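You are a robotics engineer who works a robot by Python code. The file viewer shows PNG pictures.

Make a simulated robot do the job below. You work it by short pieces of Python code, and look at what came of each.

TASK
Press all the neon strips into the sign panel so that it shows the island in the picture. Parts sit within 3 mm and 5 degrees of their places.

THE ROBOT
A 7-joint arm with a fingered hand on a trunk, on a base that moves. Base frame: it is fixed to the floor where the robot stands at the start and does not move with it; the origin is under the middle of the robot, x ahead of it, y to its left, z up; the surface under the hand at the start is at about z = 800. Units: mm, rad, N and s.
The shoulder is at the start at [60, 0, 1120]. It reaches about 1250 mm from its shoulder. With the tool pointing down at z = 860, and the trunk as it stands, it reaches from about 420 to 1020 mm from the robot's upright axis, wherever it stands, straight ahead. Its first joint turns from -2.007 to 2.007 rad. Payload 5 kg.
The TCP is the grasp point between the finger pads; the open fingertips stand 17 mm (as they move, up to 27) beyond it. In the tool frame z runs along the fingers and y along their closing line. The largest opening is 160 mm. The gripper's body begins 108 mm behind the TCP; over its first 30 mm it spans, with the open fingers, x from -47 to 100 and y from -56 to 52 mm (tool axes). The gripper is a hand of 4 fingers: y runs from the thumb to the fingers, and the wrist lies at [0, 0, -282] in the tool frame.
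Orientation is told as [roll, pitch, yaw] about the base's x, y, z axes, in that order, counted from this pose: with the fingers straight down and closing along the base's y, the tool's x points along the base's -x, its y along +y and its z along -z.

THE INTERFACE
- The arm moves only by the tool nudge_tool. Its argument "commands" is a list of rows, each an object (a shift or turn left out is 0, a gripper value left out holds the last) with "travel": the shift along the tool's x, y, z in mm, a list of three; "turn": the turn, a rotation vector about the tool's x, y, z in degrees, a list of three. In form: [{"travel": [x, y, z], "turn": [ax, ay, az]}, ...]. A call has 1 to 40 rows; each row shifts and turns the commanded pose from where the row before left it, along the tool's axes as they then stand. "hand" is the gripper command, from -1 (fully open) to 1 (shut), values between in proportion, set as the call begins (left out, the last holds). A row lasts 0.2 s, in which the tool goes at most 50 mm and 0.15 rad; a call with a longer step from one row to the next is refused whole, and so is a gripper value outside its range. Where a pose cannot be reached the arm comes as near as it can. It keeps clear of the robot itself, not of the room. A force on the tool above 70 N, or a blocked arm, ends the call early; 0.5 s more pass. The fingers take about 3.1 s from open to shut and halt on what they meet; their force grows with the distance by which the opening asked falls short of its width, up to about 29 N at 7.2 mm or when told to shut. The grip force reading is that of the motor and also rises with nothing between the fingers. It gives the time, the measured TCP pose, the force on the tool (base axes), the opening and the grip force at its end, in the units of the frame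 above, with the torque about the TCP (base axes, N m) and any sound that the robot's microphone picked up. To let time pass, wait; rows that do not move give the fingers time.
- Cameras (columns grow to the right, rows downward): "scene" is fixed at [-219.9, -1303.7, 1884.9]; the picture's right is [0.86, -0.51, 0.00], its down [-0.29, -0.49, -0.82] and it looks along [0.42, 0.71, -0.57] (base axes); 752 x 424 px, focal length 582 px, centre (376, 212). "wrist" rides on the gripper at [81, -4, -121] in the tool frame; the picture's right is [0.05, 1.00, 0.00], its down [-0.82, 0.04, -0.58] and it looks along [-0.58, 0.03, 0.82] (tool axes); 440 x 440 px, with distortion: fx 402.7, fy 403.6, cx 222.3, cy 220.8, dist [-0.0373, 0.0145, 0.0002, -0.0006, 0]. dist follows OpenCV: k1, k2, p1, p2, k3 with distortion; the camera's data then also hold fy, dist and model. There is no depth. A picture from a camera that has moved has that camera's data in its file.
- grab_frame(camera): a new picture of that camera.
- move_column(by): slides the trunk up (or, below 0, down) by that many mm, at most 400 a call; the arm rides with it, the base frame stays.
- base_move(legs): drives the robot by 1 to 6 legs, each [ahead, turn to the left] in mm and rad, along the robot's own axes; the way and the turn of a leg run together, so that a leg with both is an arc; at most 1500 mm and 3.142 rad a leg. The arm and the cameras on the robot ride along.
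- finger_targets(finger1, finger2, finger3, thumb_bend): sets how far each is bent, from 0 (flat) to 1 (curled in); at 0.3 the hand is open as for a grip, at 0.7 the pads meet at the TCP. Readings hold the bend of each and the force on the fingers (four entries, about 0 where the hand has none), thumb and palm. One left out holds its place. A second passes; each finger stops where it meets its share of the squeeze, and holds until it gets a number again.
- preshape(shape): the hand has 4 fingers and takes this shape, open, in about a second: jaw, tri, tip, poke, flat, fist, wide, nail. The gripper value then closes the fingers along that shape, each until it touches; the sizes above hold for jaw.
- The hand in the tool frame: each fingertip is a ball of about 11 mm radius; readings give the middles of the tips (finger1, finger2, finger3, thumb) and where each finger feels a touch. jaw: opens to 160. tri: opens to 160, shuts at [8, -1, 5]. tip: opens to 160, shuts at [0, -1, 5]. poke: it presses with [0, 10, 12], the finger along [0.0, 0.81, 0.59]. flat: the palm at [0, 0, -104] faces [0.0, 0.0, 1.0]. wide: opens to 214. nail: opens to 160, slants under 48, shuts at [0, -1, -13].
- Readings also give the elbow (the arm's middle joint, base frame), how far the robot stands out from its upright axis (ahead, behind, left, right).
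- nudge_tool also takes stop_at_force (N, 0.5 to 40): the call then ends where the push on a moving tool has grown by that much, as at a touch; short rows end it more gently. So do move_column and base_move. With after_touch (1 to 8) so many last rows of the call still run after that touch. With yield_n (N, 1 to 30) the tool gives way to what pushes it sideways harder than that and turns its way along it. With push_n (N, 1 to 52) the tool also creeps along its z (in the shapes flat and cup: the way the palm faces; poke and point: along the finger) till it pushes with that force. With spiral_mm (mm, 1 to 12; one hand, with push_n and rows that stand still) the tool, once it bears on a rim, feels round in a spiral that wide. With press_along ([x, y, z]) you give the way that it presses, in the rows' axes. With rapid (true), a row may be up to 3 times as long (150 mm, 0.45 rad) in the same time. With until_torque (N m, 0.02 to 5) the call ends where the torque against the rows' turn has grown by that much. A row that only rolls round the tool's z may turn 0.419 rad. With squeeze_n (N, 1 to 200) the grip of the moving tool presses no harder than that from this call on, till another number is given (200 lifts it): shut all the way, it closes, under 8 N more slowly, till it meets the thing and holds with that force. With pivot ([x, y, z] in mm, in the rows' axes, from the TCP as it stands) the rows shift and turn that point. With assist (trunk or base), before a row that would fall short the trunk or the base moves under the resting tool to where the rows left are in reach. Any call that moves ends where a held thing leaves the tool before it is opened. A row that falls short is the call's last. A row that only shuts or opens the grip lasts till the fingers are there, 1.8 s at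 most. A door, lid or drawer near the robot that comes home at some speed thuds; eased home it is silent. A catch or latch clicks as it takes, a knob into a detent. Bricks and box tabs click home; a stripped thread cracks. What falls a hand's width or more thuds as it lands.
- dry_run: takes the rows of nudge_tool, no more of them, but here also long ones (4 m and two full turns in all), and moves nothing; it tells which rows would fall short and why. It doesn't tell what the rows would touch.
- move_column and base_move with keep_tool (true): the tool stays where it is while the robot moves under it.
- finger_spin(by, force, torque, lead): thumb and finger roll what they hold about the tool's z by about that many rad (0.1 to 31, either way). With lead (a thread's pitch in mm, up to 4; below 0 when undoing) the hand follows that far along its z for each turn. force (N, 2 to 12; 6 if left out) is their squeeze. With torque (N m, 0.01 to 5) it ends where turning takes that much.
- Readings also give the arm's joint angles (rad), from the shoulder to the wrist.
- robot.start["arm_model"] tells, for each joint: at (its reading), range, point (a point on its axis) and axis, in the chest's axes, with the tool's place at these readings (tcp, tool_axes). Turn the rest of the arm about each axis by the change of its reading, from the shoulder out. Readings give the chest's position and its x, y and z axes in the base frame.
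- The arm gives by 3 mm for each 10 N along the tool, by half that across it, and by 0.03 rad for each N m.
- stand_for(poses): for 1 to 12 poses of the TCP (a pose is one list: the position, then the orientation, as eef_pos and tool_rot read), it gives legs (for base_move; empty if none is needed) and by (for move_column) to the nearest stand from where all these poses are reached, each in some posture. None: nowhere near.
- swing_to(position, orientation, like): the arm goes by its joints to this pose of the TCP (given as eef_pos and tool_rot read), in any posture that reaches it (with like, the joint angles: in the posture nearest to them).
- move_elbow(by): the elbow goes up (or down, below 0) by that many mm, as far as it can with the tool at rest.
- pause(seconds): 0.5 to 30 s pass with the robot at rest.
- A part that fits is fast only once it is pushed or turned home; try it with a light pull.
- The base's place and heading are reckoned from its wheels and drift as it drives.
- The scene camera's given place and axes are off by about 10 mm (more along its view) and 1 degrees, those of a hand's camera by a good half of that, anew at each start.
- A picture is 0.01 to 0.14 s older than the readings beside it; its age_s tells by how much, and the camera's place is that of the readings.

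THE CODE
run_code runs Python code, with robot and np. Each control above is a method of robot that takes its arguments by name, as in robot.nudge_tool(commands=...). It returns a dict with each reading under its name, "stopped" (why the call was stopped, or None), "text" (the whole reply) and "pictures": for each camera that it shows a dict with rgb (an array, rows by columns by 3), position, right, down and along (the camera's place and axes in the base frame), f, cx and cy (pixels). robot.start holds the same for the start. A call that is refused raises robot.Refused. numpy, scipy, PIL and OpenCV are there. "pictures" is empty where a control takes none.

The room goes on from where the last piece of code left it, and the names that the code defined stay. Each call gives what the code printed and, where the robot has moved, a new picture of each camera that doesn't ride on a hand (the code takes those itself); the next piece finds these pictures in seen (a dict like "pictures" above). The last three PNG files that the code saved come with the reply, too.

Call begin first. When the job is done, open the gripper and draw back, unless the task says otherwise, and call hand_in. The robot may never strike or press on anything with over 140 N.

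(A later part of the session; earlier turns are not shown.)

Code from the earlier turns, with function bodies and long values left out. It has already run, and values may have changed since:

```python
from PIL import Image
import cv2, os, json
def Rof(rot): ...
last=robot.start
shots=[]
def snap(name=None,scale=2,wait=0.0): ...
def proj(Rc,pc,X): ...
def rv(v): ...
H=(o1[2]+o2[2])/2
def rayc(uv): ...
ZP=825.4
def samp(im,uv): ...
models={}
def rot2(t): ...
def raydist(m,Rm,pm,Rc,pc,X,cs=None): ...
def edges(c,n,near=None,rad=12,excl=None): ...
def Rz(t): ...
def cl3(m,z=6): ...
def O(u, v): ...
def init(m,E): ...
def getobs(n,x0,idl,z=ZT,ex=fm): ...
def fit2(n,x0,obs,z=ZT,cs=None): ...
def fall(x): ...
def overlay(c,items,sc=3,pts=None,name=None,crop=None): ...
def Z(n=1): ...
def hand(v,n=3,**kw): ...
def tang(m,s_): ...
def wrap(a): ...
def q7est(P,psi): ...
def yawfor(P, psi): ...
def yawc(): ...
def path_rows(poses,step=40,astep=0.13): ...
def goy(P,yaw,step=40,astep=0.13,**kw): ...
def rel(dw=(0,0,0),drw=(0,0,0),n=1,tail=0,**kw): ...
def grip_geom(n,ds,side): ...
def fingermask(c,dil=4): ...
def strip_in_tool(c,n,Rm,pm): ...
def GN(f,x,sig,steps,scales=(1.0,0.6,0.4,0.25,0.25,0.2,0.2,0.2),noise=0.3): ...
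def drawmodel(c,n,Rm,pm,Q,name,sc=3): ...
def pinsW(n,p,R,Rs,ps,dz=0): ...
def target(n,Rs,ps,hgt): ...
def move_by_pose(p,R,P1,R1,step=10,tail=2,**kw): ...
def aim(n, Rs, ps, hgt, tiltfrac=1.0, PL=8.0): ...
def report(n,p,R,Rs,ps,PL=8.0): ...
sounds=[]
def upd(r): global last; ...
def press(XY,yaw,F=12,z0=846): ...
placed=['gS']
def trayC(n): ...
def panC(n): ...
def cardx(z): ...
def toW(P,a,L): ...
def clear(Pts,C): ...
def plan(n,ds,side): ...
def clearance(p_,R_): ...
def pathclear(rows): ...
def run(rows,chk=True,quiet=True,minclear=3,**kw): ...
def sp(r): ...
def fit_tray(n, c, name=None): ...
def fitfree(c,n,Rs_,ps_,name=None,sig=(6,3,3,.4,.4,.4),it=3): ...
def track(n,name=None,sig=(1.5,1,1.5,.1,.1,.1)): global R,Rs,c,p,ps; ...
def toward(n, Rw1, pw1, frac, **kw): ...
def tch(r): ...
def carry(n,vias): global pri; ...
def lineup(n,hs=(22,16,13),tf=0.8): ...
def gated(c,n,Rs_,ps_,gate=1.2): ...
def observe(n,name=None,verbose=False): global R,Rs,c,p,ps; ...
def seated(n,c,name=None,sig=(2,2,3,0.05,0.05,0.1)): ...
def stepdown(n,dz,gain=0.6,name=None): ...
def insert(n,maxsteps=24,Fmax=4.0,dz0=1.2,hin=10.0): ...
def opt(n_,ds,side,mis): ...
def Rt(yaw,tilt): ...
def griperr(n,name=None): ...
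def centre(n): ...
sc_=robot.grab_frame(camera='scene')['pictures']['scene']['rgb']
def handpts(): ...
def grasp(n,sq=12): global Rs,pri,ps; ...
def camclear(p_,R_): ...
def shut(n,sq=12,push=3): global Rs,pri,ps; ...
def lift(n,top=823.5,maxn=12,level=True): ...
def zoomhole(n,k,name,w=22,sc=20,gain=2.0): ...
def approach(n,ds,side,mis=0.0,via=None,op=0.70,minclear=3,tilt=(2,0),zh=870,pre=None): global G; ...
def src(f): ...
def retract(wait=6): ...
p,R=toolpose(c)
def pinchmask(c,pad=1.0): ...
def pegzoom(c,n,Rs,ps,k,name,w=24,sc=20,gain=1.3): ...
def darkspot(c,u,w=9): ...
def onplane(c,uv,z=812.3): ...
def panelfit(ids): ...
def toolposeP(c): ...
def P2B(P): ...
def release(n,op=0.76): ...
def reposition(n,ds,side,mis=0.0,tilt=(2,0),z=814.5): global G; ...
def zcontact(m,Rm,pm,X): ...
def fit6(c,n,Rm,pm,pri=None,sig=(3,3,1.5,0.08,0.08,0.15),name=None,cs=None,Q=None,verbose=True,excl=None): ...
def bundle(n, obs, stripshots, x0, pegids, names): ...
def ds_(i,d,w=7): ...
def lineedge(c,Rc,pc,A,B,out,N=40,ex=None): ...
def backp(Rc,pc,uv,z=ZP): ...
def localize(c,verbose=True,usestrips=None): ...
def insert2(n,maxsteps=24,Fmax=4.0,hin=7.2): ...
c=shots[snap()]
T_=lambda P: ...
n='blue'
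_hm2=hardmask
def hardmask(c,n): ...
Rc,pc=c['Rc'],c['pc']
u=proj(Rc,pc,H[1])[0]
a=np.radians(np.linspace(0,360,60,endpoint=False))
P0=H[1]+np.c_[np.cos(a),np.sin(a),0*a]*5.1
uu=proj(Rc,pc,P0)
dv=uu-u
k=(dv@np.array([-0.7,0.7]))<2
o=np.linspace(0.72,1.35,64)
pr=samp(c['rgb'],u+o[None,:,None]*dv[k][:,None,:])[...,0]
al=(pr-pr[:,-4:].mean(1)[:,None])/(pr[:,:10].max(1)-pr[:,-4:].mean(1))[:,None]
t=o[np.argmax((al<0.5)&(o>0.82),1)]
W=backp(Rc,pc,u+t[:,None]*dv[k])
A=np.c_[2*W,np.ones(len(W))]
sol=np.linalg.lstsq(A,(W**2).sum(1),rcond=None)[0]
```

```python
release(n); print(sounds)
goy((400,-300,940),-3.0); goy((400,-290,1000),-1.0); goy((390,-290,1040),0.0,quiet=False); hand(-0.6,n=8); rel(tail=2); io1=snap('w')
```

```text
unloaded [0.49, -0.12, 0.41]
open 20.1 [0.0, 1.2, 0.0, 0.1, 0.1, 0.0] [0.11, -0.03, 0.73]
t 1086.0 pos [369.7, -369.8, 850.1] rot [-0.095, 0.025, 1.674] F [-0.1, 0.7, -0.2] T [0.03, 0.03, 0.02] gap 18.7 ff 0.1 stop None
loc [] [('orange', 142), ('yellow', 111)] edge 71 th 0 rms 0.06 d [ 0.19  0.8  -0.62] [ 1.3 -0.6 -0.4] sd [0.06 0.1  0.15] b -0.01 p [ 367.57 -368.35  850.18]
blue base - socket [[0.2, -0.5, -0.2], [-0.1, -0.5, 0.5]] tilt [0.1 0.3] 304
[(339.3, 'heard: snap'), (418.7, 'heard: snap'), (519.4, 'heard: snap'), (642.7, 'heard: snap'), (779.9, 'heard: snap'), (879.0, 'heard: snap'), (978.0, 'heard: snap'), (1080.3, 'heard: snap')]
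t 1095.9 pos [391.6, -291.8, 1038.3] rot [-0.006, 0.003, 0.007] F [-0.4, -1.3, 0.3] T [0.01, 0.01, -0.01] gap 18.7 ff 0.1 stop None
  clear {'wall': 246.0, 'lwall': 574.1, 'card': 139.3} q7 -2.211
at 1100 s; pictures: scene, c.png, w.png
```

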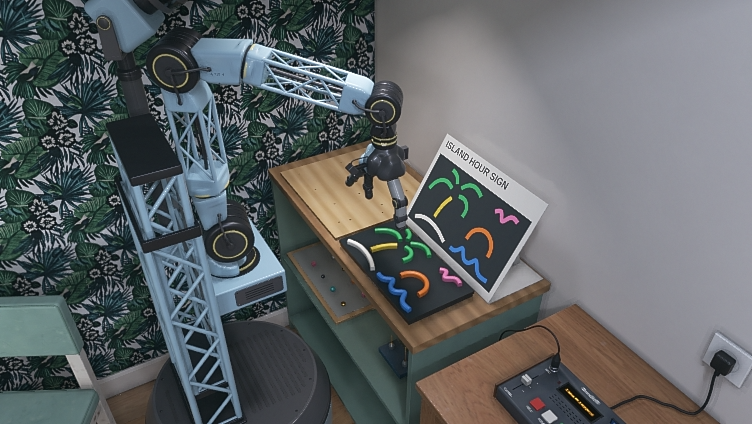

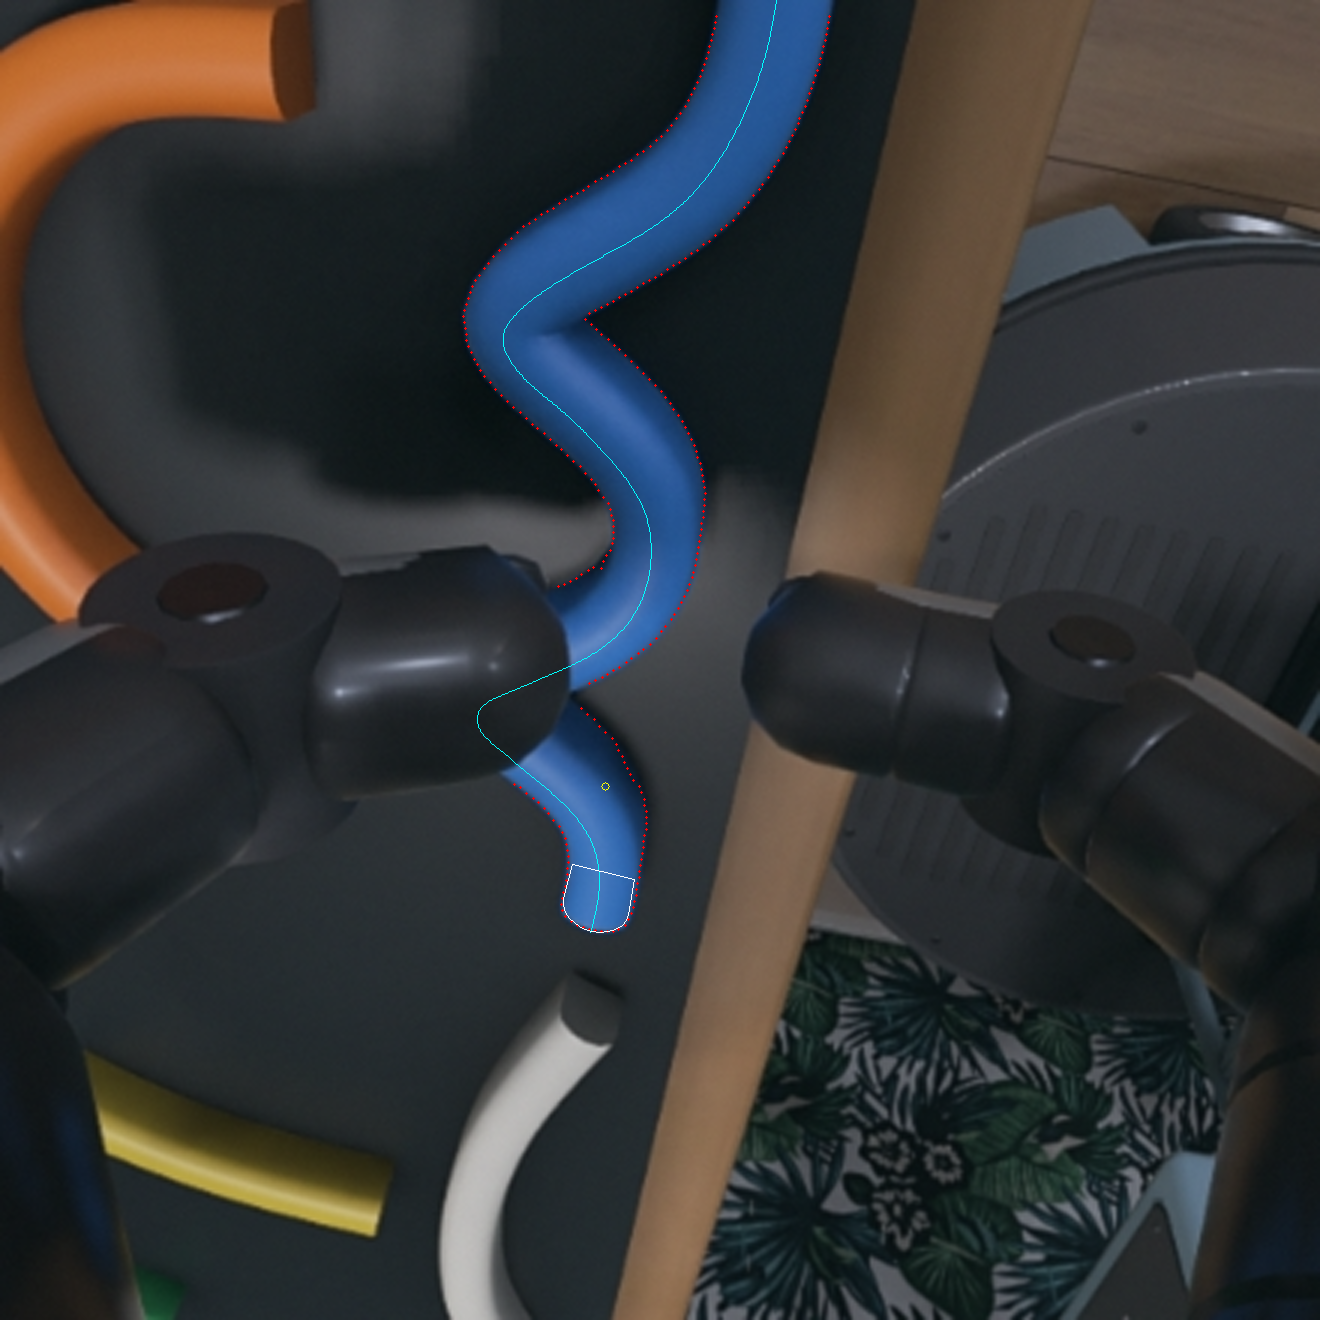

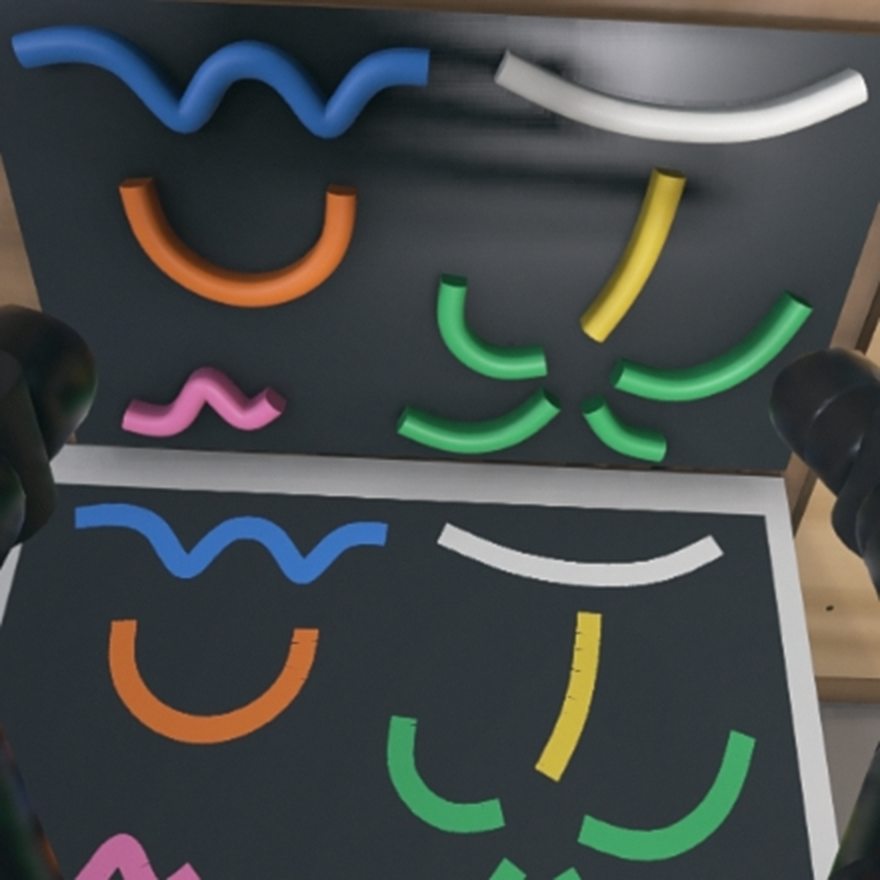

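```python
hand(-1,n=6); views=[io1]
for P,yw in (((420,-200,930),0.0),((420,-380,930),0.0),((440,-400,935),-1.4),((440,-230,935),-1.57),((440,-200,935),-3.1),((440,-370,935),-3.14),((450,-370,935),-4.6),((450,-220,935),-4.6)):
    r=goy(P,yw,minclear=10); assert not r['stopped']; rel(tail=2); views.append(snap())
Image.fromarray(np.vstack([np.hstack([shots[i]['rgb'] for i in views[3*k:3*k+3]]) for k in range(3)])).save('w.png')
```

```text
at 1124 s; pictures: scene, w.png
```

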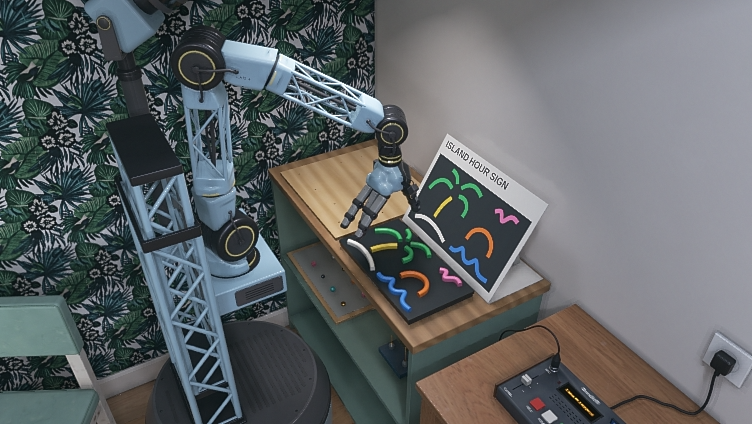

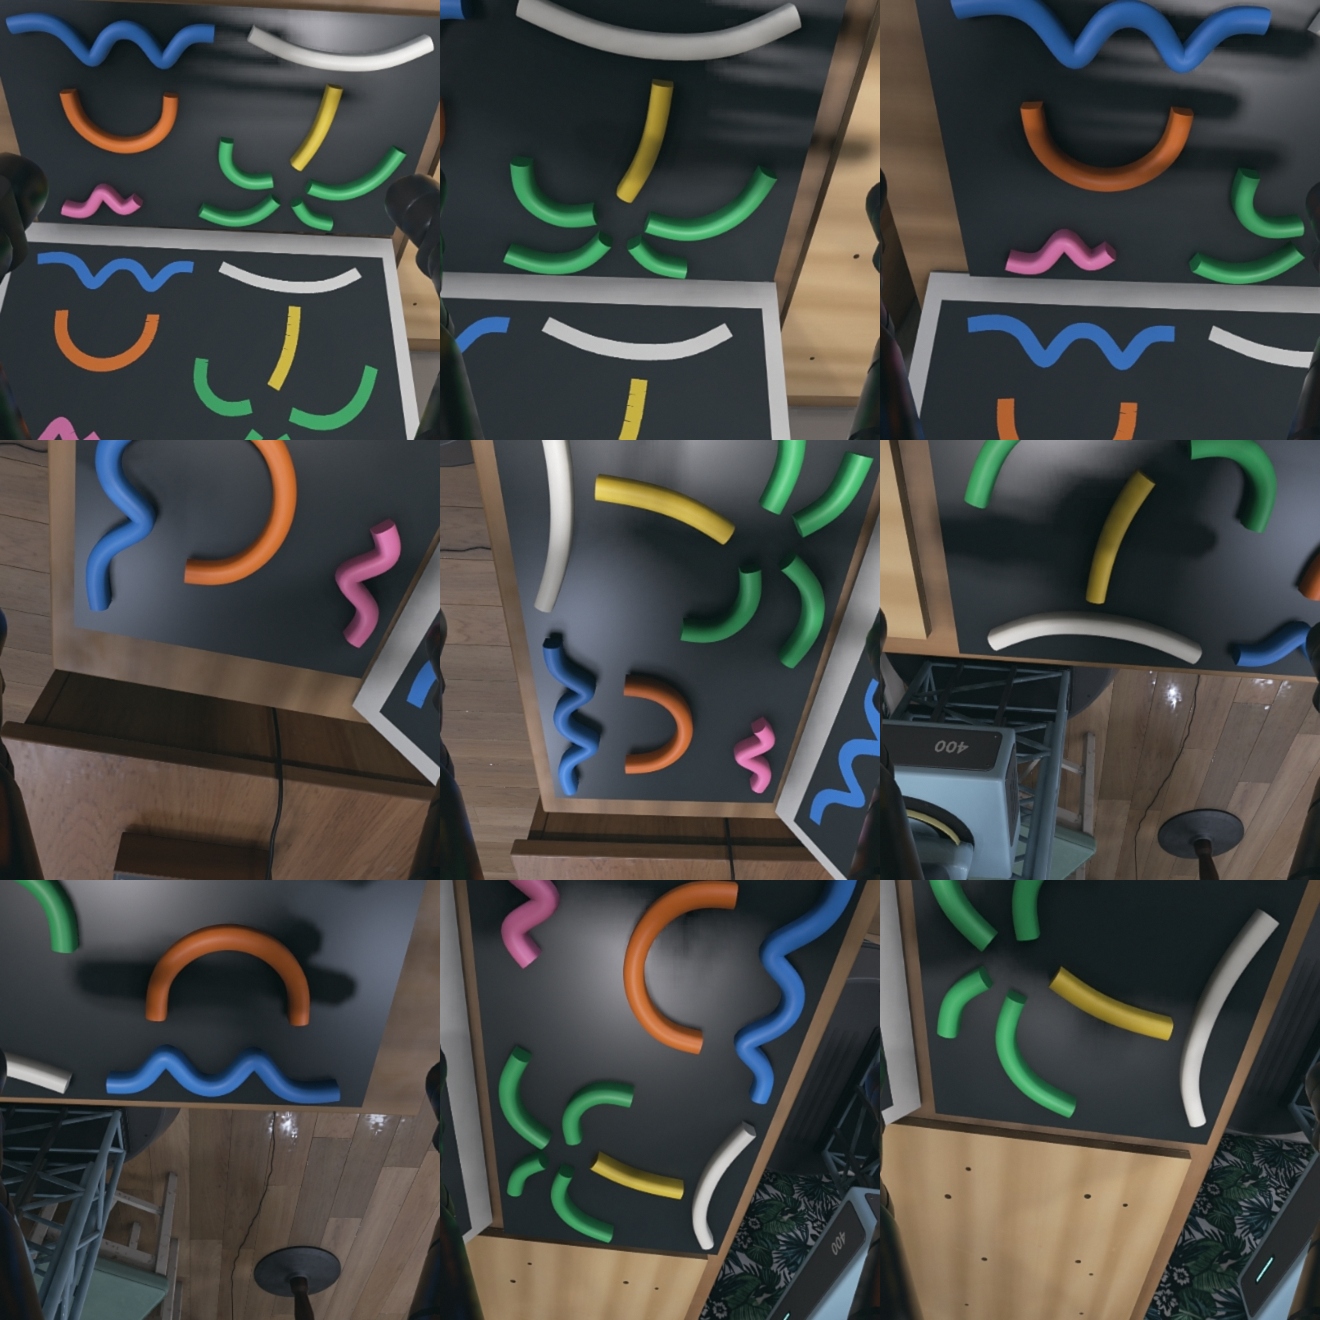

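```python
n=None; USETH=False; WT=230
for i in views: localize(shots[i],verbose=False,usestrips=True)
for k in placed:
    m=models[k]; pm=np.r_[m['o'],ZP]; D_=[]
    for i in views:
        cc=shots[i]; Rc,pc=cc['Rc'],cc['pc']; near=proj(Rc,pc,cl3(m,8)+pm)
        if (((cl3(m,8)+pm-pc)@Rc)[:,2]<60).any() or ((near>0)&(near<440)).all(1).mean()<0.4: continue
        Q=edges(cc,k,near)
        if len(Q)<15: continue
        X=rayc(Q); X=X[np.abs(raydist(m,np.eye(3),pm,Rc,pc,X))<3]
        if len(X)>15: D_.append((Rc,pc,X))
    f=lambda x:np.concatenate([raydist(m,rv(x[3:6]),pm+x[:3],Rc,pc,X)-x[6] for Rc,pc,X in D_])
    x,res,sd=GN(f,np.zeros(7),[5,5,5,.2,.2,.2,.2],[.15,.15,.15,.005,.005,.005,.05],scales=(2,1,.5,.3,.3))
    hz=(np.c_[m['pins'],[0,0]]@rv(x[3:6]).T+x[:3])[:,2]
    print(k,'views',len(D_),'offset',x[:3].round(2),'deg',np.degrees(x[3:6]).round(1),'height at pegs',hz.round(1),'med',np.median(np.abs(res)).round(2))
```

```text
gS views 5 offset [-0.04 -0.01 -0.03] deg [ 0.1  0.2 -0.1] height at pegs [-0. -0.] med 0.09
gT views 6 offset [ 0.25 -0.01 -0.23] deg [ 0.1 -0.6 -0. ] height at pegs [-0.3 -0.2] med 0.08
gR views 7 offset [ 0.01  0.03 -0.04] deg [-0.5 -0.5  0.1] height at pegs [-0.1 -0. ] med 0.09
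pink views 5 offset [-0.19  0.05 -0.09] deg [0.1 0.2 0. ] height at pegs [-0.  -0.1] med 0.08
gL views 4 offset [ 0.03 -0.13  0.14] deg [-0.1  0.2  0.1] height at pegs [0.1 0.2] med 0.07
orange views 6 offset [0.22 0.17 0.04] deg [ 0.  -0.4  0.4] height at pegs [0.1 0. ] med 0.13
white views 6 offset [-0.6  -0.19  2.16] deg [0.2 3.3 0.1] height at pegs [2.2 2.1] med 0.22
yellow views 6 offset [-0.41 -0.04  0.23] deg [-0.9  0.2 -0. ] height at pegs [0.2 0.3] med 0.08
blue views 7 offset [-0.08 -0.14  0.66] deg [0.1 0.7 0. ] height at pegs [0.7 0.6] med 0.16
at 1124 s; pictures: none, as the robot has not moved
```

```python
def topfit(k,views):
    m=models[k]; pm=np.r_[m['o'],ZP]; D_=[]
    for i in views:
        cc=shots[i]; Rc,pc=cc['Rc'],cc['pc']; near=proj(Rc,pc,cl3(m,8)+pm)
        if (((cl3(m,8)+pm-pc)@Rc)[:,2]<60).any() or ((near>0)&(near<440)).all(1).mean()<0.4: continue
        Q=edges(cc,k,near)
        if len(Q)<15: continue
        X=rayc(Q); p_,R_=cc['tp']; z=zcontact(m,R_.T,R_.T@(pm-p_),X); X=X[(np.abs(raydist(m,np.eye(3),pm,Rc,pc,X))<3)&(z>10)]
        if len(X)>15: D_.append((Rc,pc,X))
    f=lambda x:np.concatenate([raydist(m,rv(x[3:6]),pm+x[:3],Rc,pc,X)-0.15 for Rc,pc,X in D_])
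    x,res,sd=GN(f,np.zeros(6),[5,5,5,.2,.2,.2],[.15,.15,.15,.005,.005,.005],scales=(2,1,.5,.3,.3))
    print(k,'views',len(D_),'offset',x[:3].round(2),'deg',np.degrees(x[3:6]).round(1),'height at pegs',(np.c_[m['pins'],[0,0]]@rv(x[3:6]).T+x[:3])[:,2].round(1),'med',np.median(np.abs(res)).round(2))
for k in ('white','blue','orange'): topfit(k,views)
def pegyaw(k,j):
    m=models[k]; C=m['C']; i=np.argmin(np.linalg.norm(C-m['pins'][j],axis=1)); t=C[i+4]-C[i-4]; a=np.arctan2(t[1],t[0]); return -4.7+wrap(2*(a+4.7))/2
hand(0.96,n=12)
for k,j in (('white',0),('white',1),('blue',0),('blue',1)):
    XY=P2B(H[models[k]['holes'][j]][:2]); yw=pegyaw(k,j); print(k,j,XY.round(1),round(yw,2),round(q7est(XY,yw),2))
```

```text
white views 4 offset [ 0.28 -0.36  1.9 ] deg [-0.4  0.   0.4] height at pegs [1.6 2.2] med 0.17
blue views 7 offset [-0.18 -0.14  0.15] deg [ 0.1 -0.1  0. ] height at pegs [0.3 0. ] med 0.13
orange views 6 offset [ 0.5   0.   -0.31] deg [ 0.3 -0.   0.1] height at pegs [-0.1 -0.5] med 0.09
white 0 [ 378.5 -153.2] -4.3 2.28
white 1 [ 377.2 -251.6] -5.07 2.83
blue 0 [ 372.9 -318.3] -4.28 1.91
blue 1 [ 367.9 -434.1] -4.68 2.16
at 1131 s; pictures: scene
```

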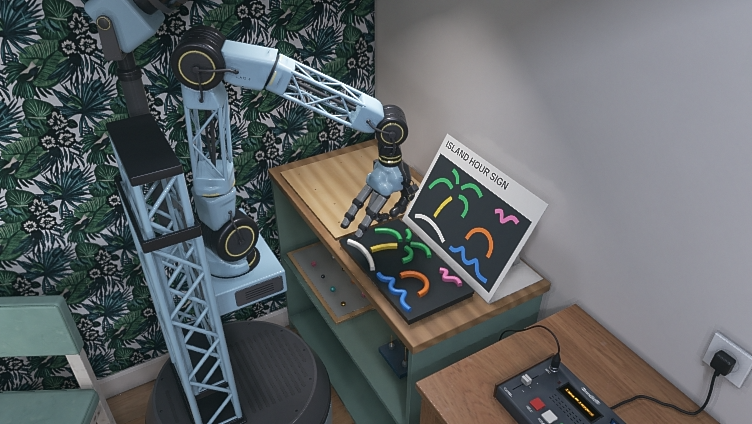

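```python
def press2(k,j,F=10,yw=None):
    XY=P2B(H[models[k]['holes'][j]][:2]); yw=pegyaw(k,j) if yw is None else yw
    R1=Rof([0,0,yw]); XY=XY+(R1[:,1]*1.0)[:2]*0.8
    goy(np.r_[XY,860],yw,step=20); goy(np.r_[XY,844],yw,step=8); rel(tail=1)
    cc=shots[snap()]; p_,_=localize(cc,verbose=False); d=XY-P2B(p_)[:2]; rel((d[0]*0.7,d[1]*0.7,-2),tail=2)
    for f_ in (2.0,F-2):
        r=rel((0,0,-12),n=16,stop_at_force=f_); r=upd(robot.pause(seconds=0.6)); cc=shots[snap()]; p_,_=localize(cc,verbose=False)
        print(k,j,'z',r['eef_pos'][2],round(p_[2],1),'F',r['mean force'],r['finger forces'],tch(r),'gap',r['finger_gap'])
    rel((0,0,25),n=3)
WT=160; USETH=True
press2('white',0); press2('white',1,yw=-4.95); print(sounds[-2:])
```

```text
white 0 z 832.5 833.4 F [-0.38, 0.17, 0.45] [0.0, 0.9, 0.0, 0.0, 0.1, 0.0]  [-, [5.4, 4.7, -0.7], -, -] gap 3.3
white 0 z 832.2 833.1 F [-0.72, -0.74, 2.74] [0.0, 3.1, 0.1, 0.1, 1.7, 0.2]  [-, [5.9, 4.7, -0.8], -, [-4.2, -6.2, -1.6]] gap 3.6
white 1 z 834.4 833.9 F [-0.11, -0.58, 0.22] [0.0, 0.0, 0.1, 0.0, 0.1, 0.1]  gap 3.6
white 1 z 833.8 833.7 F [0.92, -0.39, 2.96] [0.0, 1.9, 0.1, 0.0, 1.8, 0.1]  [-, [5.8, 5.8, -0.4], -, [-8.7, -6.0, -0.6]] gap 2.8
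[(978.0, 'heard: snap'), (1080.3, 'heard: snap')]
at 1155 s; pictures: scene
```

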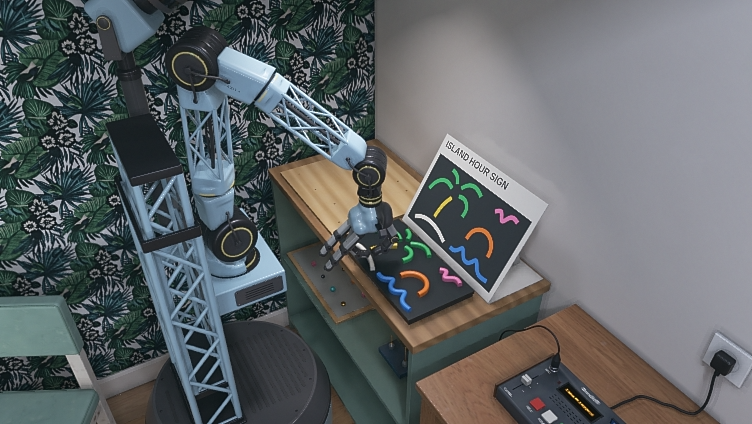

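```python
press2('blue',0); press2('blue',1); print(sounds[-2:])
```

```text
blue 0 z 835.4 835.0 F [-0.01, -0.32, 1.36] [0.0, 0.0, 0.0, 0.0, 1.4, 0.0]  [-, -, -, [2.0, -5.9, -1.8]] gap 4.3
blue 0 z 835.7 835.3 F [0.45, 0.25, 3.75] [0.0, 0.1, 0.0, 0.0, 4.1, 0.1]  [-, -, -, [0.9, -4.3, -1.9]] gap 4.2
blue 1 z 833.6 833.3 F [1.4, -1.1, 0.75] [0.0, 0.1, 0.0, 0.0, 2.4, 0.1]  [-, -, -, [-8.2, -5.5, -1.8]] gap 5.0
blue 1 z 833.6 833.4 F [1.81, 0.35, 3.18] [0.0, 0.1, 0.1, 0.0, 2.7, 0.1]  [-, -, -, [-2.9, -6.1, -1.5]] gap 4.5
[(978.0, 'heard: snap'), (1080.3, 'heard: snap')]
at 1177 s; pictures: scene
```

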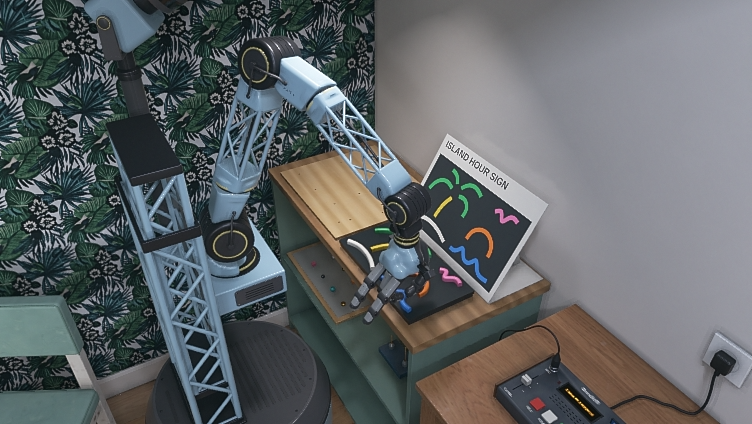

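```python
rel((0,0,50),n=3); goy((420,-330,935),-4.6); hand(-1,n=14); v2=[]
for P,yw in (((450,-370,935),-4.6),((450,-220,935),-4.6),((440,-200,935),-3.1),((440,-230,935),-1.57),((420,-200,930),0.0)):
    r=goy(P,yw,minclear=10); assert not r['stopped']; rel(tail=2); v2.append(snap())
USETH=False; WT=230
for i in v2: localize(shots[i],verbose=False,usestrips=True)
topfit('white',v2); topfit('yellow',v2); topfit('white',[views[j] for j in (7,8,5,4,1)])
ims=[]
for i in (views[5],v2[2]):
    cc=shots[i]; Rc,pc=cc['Rc'],cc['pc']; m=models['white']; sc=5; x0,y0=90,150
    im=cv2.resize((255*(cc['rgb'][y0:y0+90,x0:x0+260]/255.)**0.6).astype(np.uint8),None,fx=sc,fy=sc,interpolation=cv2.INTER_CUBIC)
    C=m['C']; t=np.gradient(C,axis=0); t/=np.linalg.norm(t,axis=1)[:,None]; nn=np.c_[-t[:,1],t[:,0]]; nn*=np.sign(nn[:,0].mean())
    for u in proj(Rc,pc,np.c_[C+m['o']+5.5*nn,np.full(len(C),ZP)])[::30]: cv2.circle(im,tuple(int(v) for v in (u-[x0,y0]+.5)*sc),2,(255,0,0),-1)
    ims.append(im)
Image.fromarray(np.vstack(ims)).save('a.png')
```

```text
white views 3 offset [-0.07 -0.13  1.07] deg [-0.4  0.4  0.3] height at pegs [0.7 1.4] med 0.1
yellow views 3 offset [-0.36 -0.04  0.24] deg [-0.7  0.2 -0. ] height at pegs [0.2 0.3] med 0.05
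white views 4 offset [ 0.28 -0.36  1.9 ] deg [-0.4  0.   0.4] height at pegs [1.6 2.2] med 0.17
at 1199 s; pictures: scene, a.png
```

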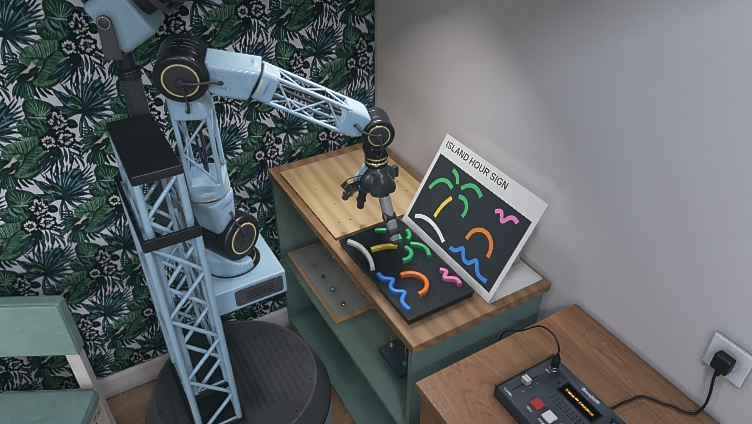

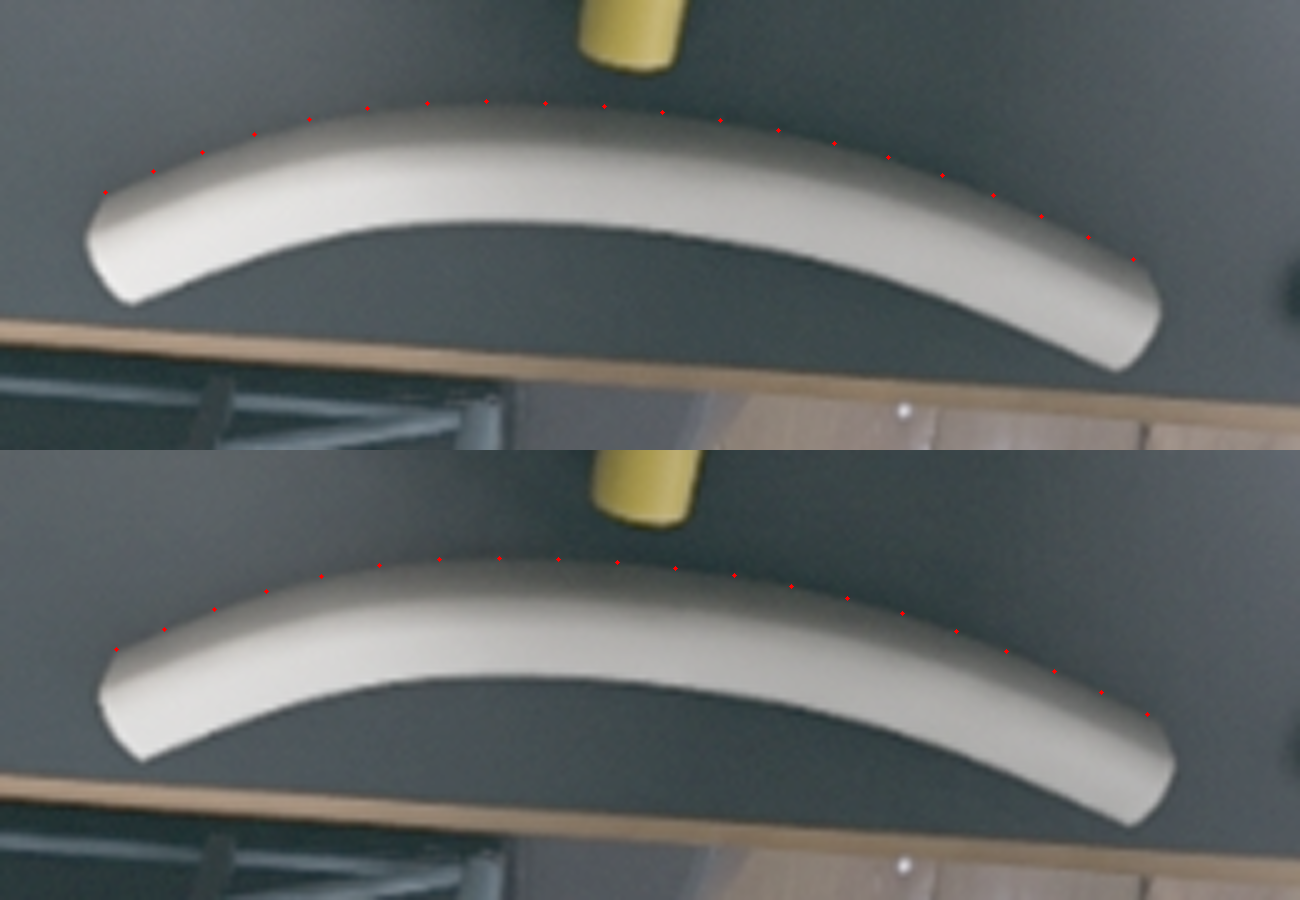

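```python
goy((390,-280,1045),0.0,quiet=False); rel(tail=2); c=shots[snap()]
Image.fromarray(c['rgb'][::-1,::-1]).resize((880,880),Image.LANCZOS).save('w.png')
goy((400,40,1080),0.0,quiet=False); r=upd(robot.pause(seconds=2)); print(r['finger_gap'],r['finger forces'],r['mean force'],sounds[-1])
sc_=robot.grab_frame(camera='scene')['pictures']['scene']['rgb']; s0=robot.start['pictures']['scene']['rgb']
Image.fromarray(np.hstack([s0[110:350,250:570],sc_[110:350,250:570]])).resize((1600,600),Image.LANCZOS).save('a.png')
```

```text
t 1202.6 pos [389.3, -278.1, 1046.0] rot [-0.001, -0.005, 0.001] F [0.2, 0.5, -0.7] T [-0.03, 0.01, -0.01] gap 159.9 ff 0.1 stop None
  clear {'wall': 266.7, 'lwall': 490.0, 'card': 162.9} q7 -2.231
DRY: would fall short: row 2, 3, 4, 5, 6, 7, 8, 9 (row 2: the arm would meet the robot's body; short by 21.0 mm and 0.0 rad; another posture of the arm reaches the last pose; with assist the robot looks for a place from which the rows are in reach)
fingertips at the last pose, as now bent (base frame): [[370.0, 166.0, 1097.0], [400.0, 133.0, 1075.0], [430.0, 167.0, 1097.0], [401.0, -51.0, 1077.0]]
Traceback (most recent call last):
  File "code138", line 3, in <module>
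    goy((400,40,1080),0.0,quiet=False); r=upd(robot.pause(seconds=2)); print(r['finger_gap'],r['finger forces'],r['mean force'],sounds[-1])
    ~~~^^^^^^^^^^^^^^^^^^^^^^^^^^^^^^^
  File "code20", line 21, in goy
    return run(path_rows([(p0+(P-p0)*k/n,Rof([0,0,y0+(yaw-y0)*k/n])) for k in range(1,n+1)],step,astep),**kw)
  File "code38", line 32, in run
    if not t.startswith('every row'): print('DRY:',t); raise RuntimeError('unreachable')
                                                       ^^^^^^^^^^^^^^^^^^^^^^^^^^^^^^^^^
RuntimeError: unreachable
at 1203 s; pictures: scene, w.png
```

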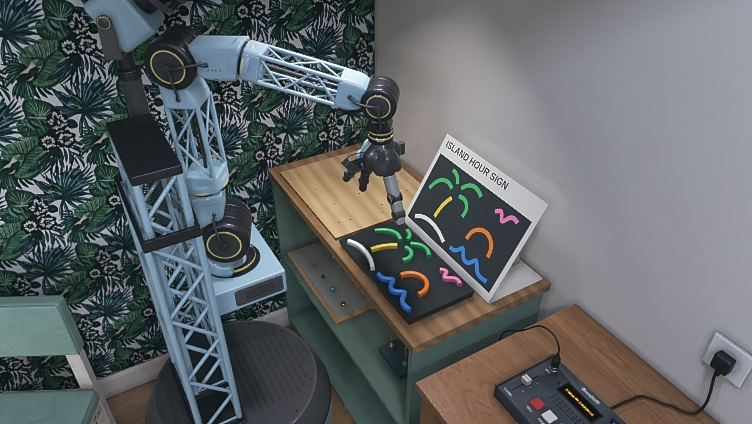

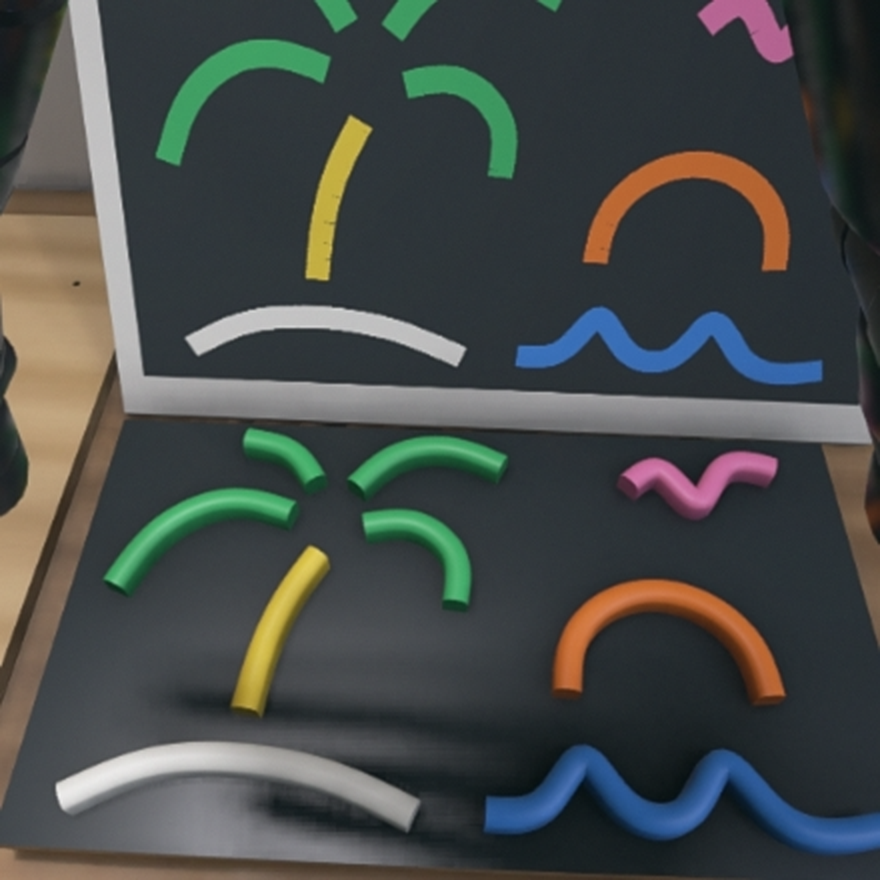

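```python
goy((440,-230,1030),0.0,minclear=40); goy((500,-60,1025),0.0,minclear=40); goy((510,80,1025),0.0,quiet=False,minclear=40); r=upd(robot.pause(seconds=2)); print(r['finger_gap'],r['finger forces'],r['mean force'],sounds[-1])
sc_=robot.grab_frame(camera='scene')['pictures']['scene']['rgb']; s0=robot.start['pictures']['scene']['rgb']
Image.fromarray(np.hstack([s0[110:350,250:570],sc_[110:350,250:570]])).resize((1600,600),Image.LANCZOS).save('a.png')
```

```text
t 1207.0 pos [509.0, 80.4, 1028.5] rot [-0.001, -0.001, 0.0] F [0.5, -0.4, 0.3] T [0.03, 0.0, -0.01] gap 159.9 ff 0.1 stop None
  clear {'wall': 178.1, 'lwall': 206.7, 'card': 153.3} q7 -1.414
159.9 [0.0, 0.0, 0.0, 0.0, 0.0, 0.0] [-0.09, 0.06, 0.06] (1080.3, 'heard: snap')
at 1209 s; pictures: scene, a.png
```

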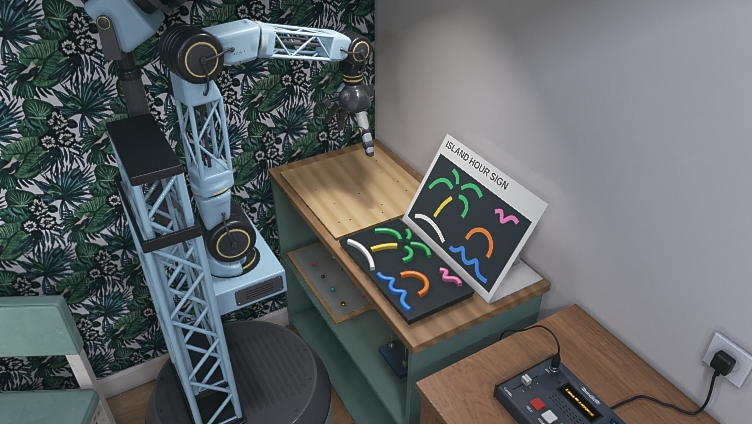

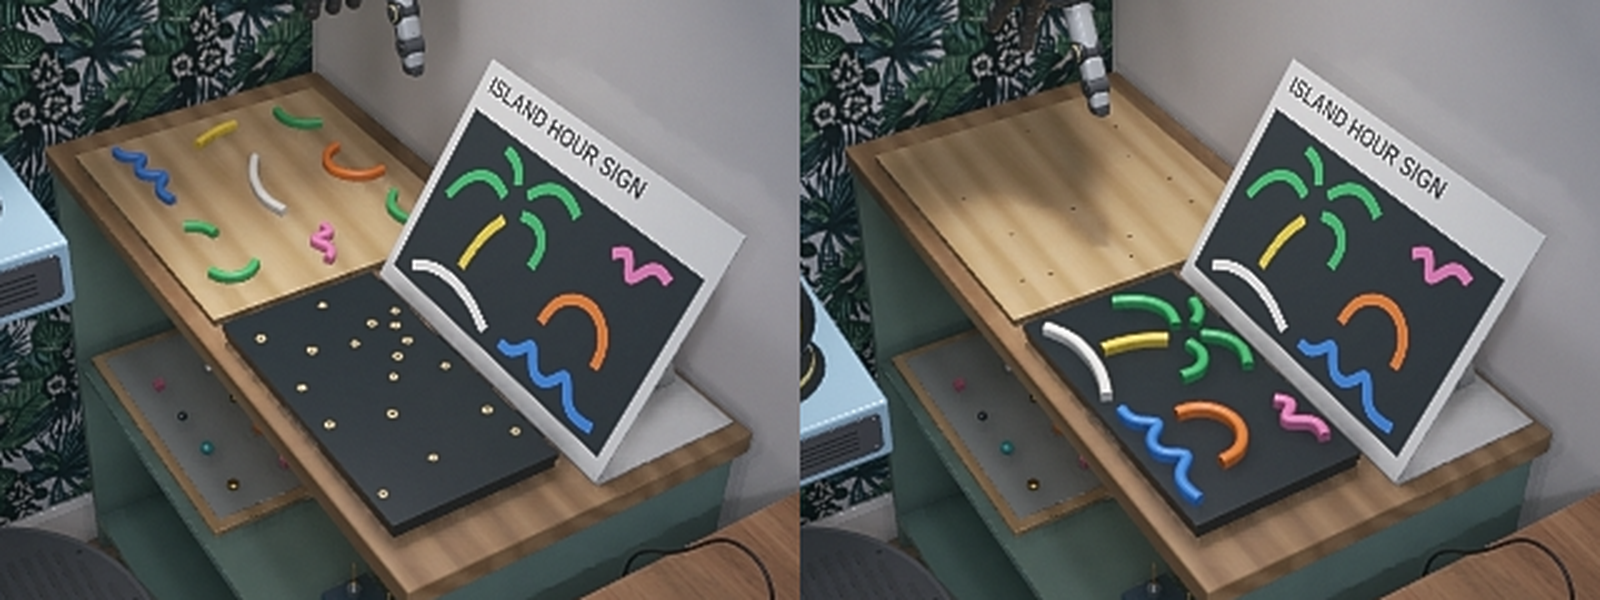

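Request:
hand_in()

```text
Handed in.
```

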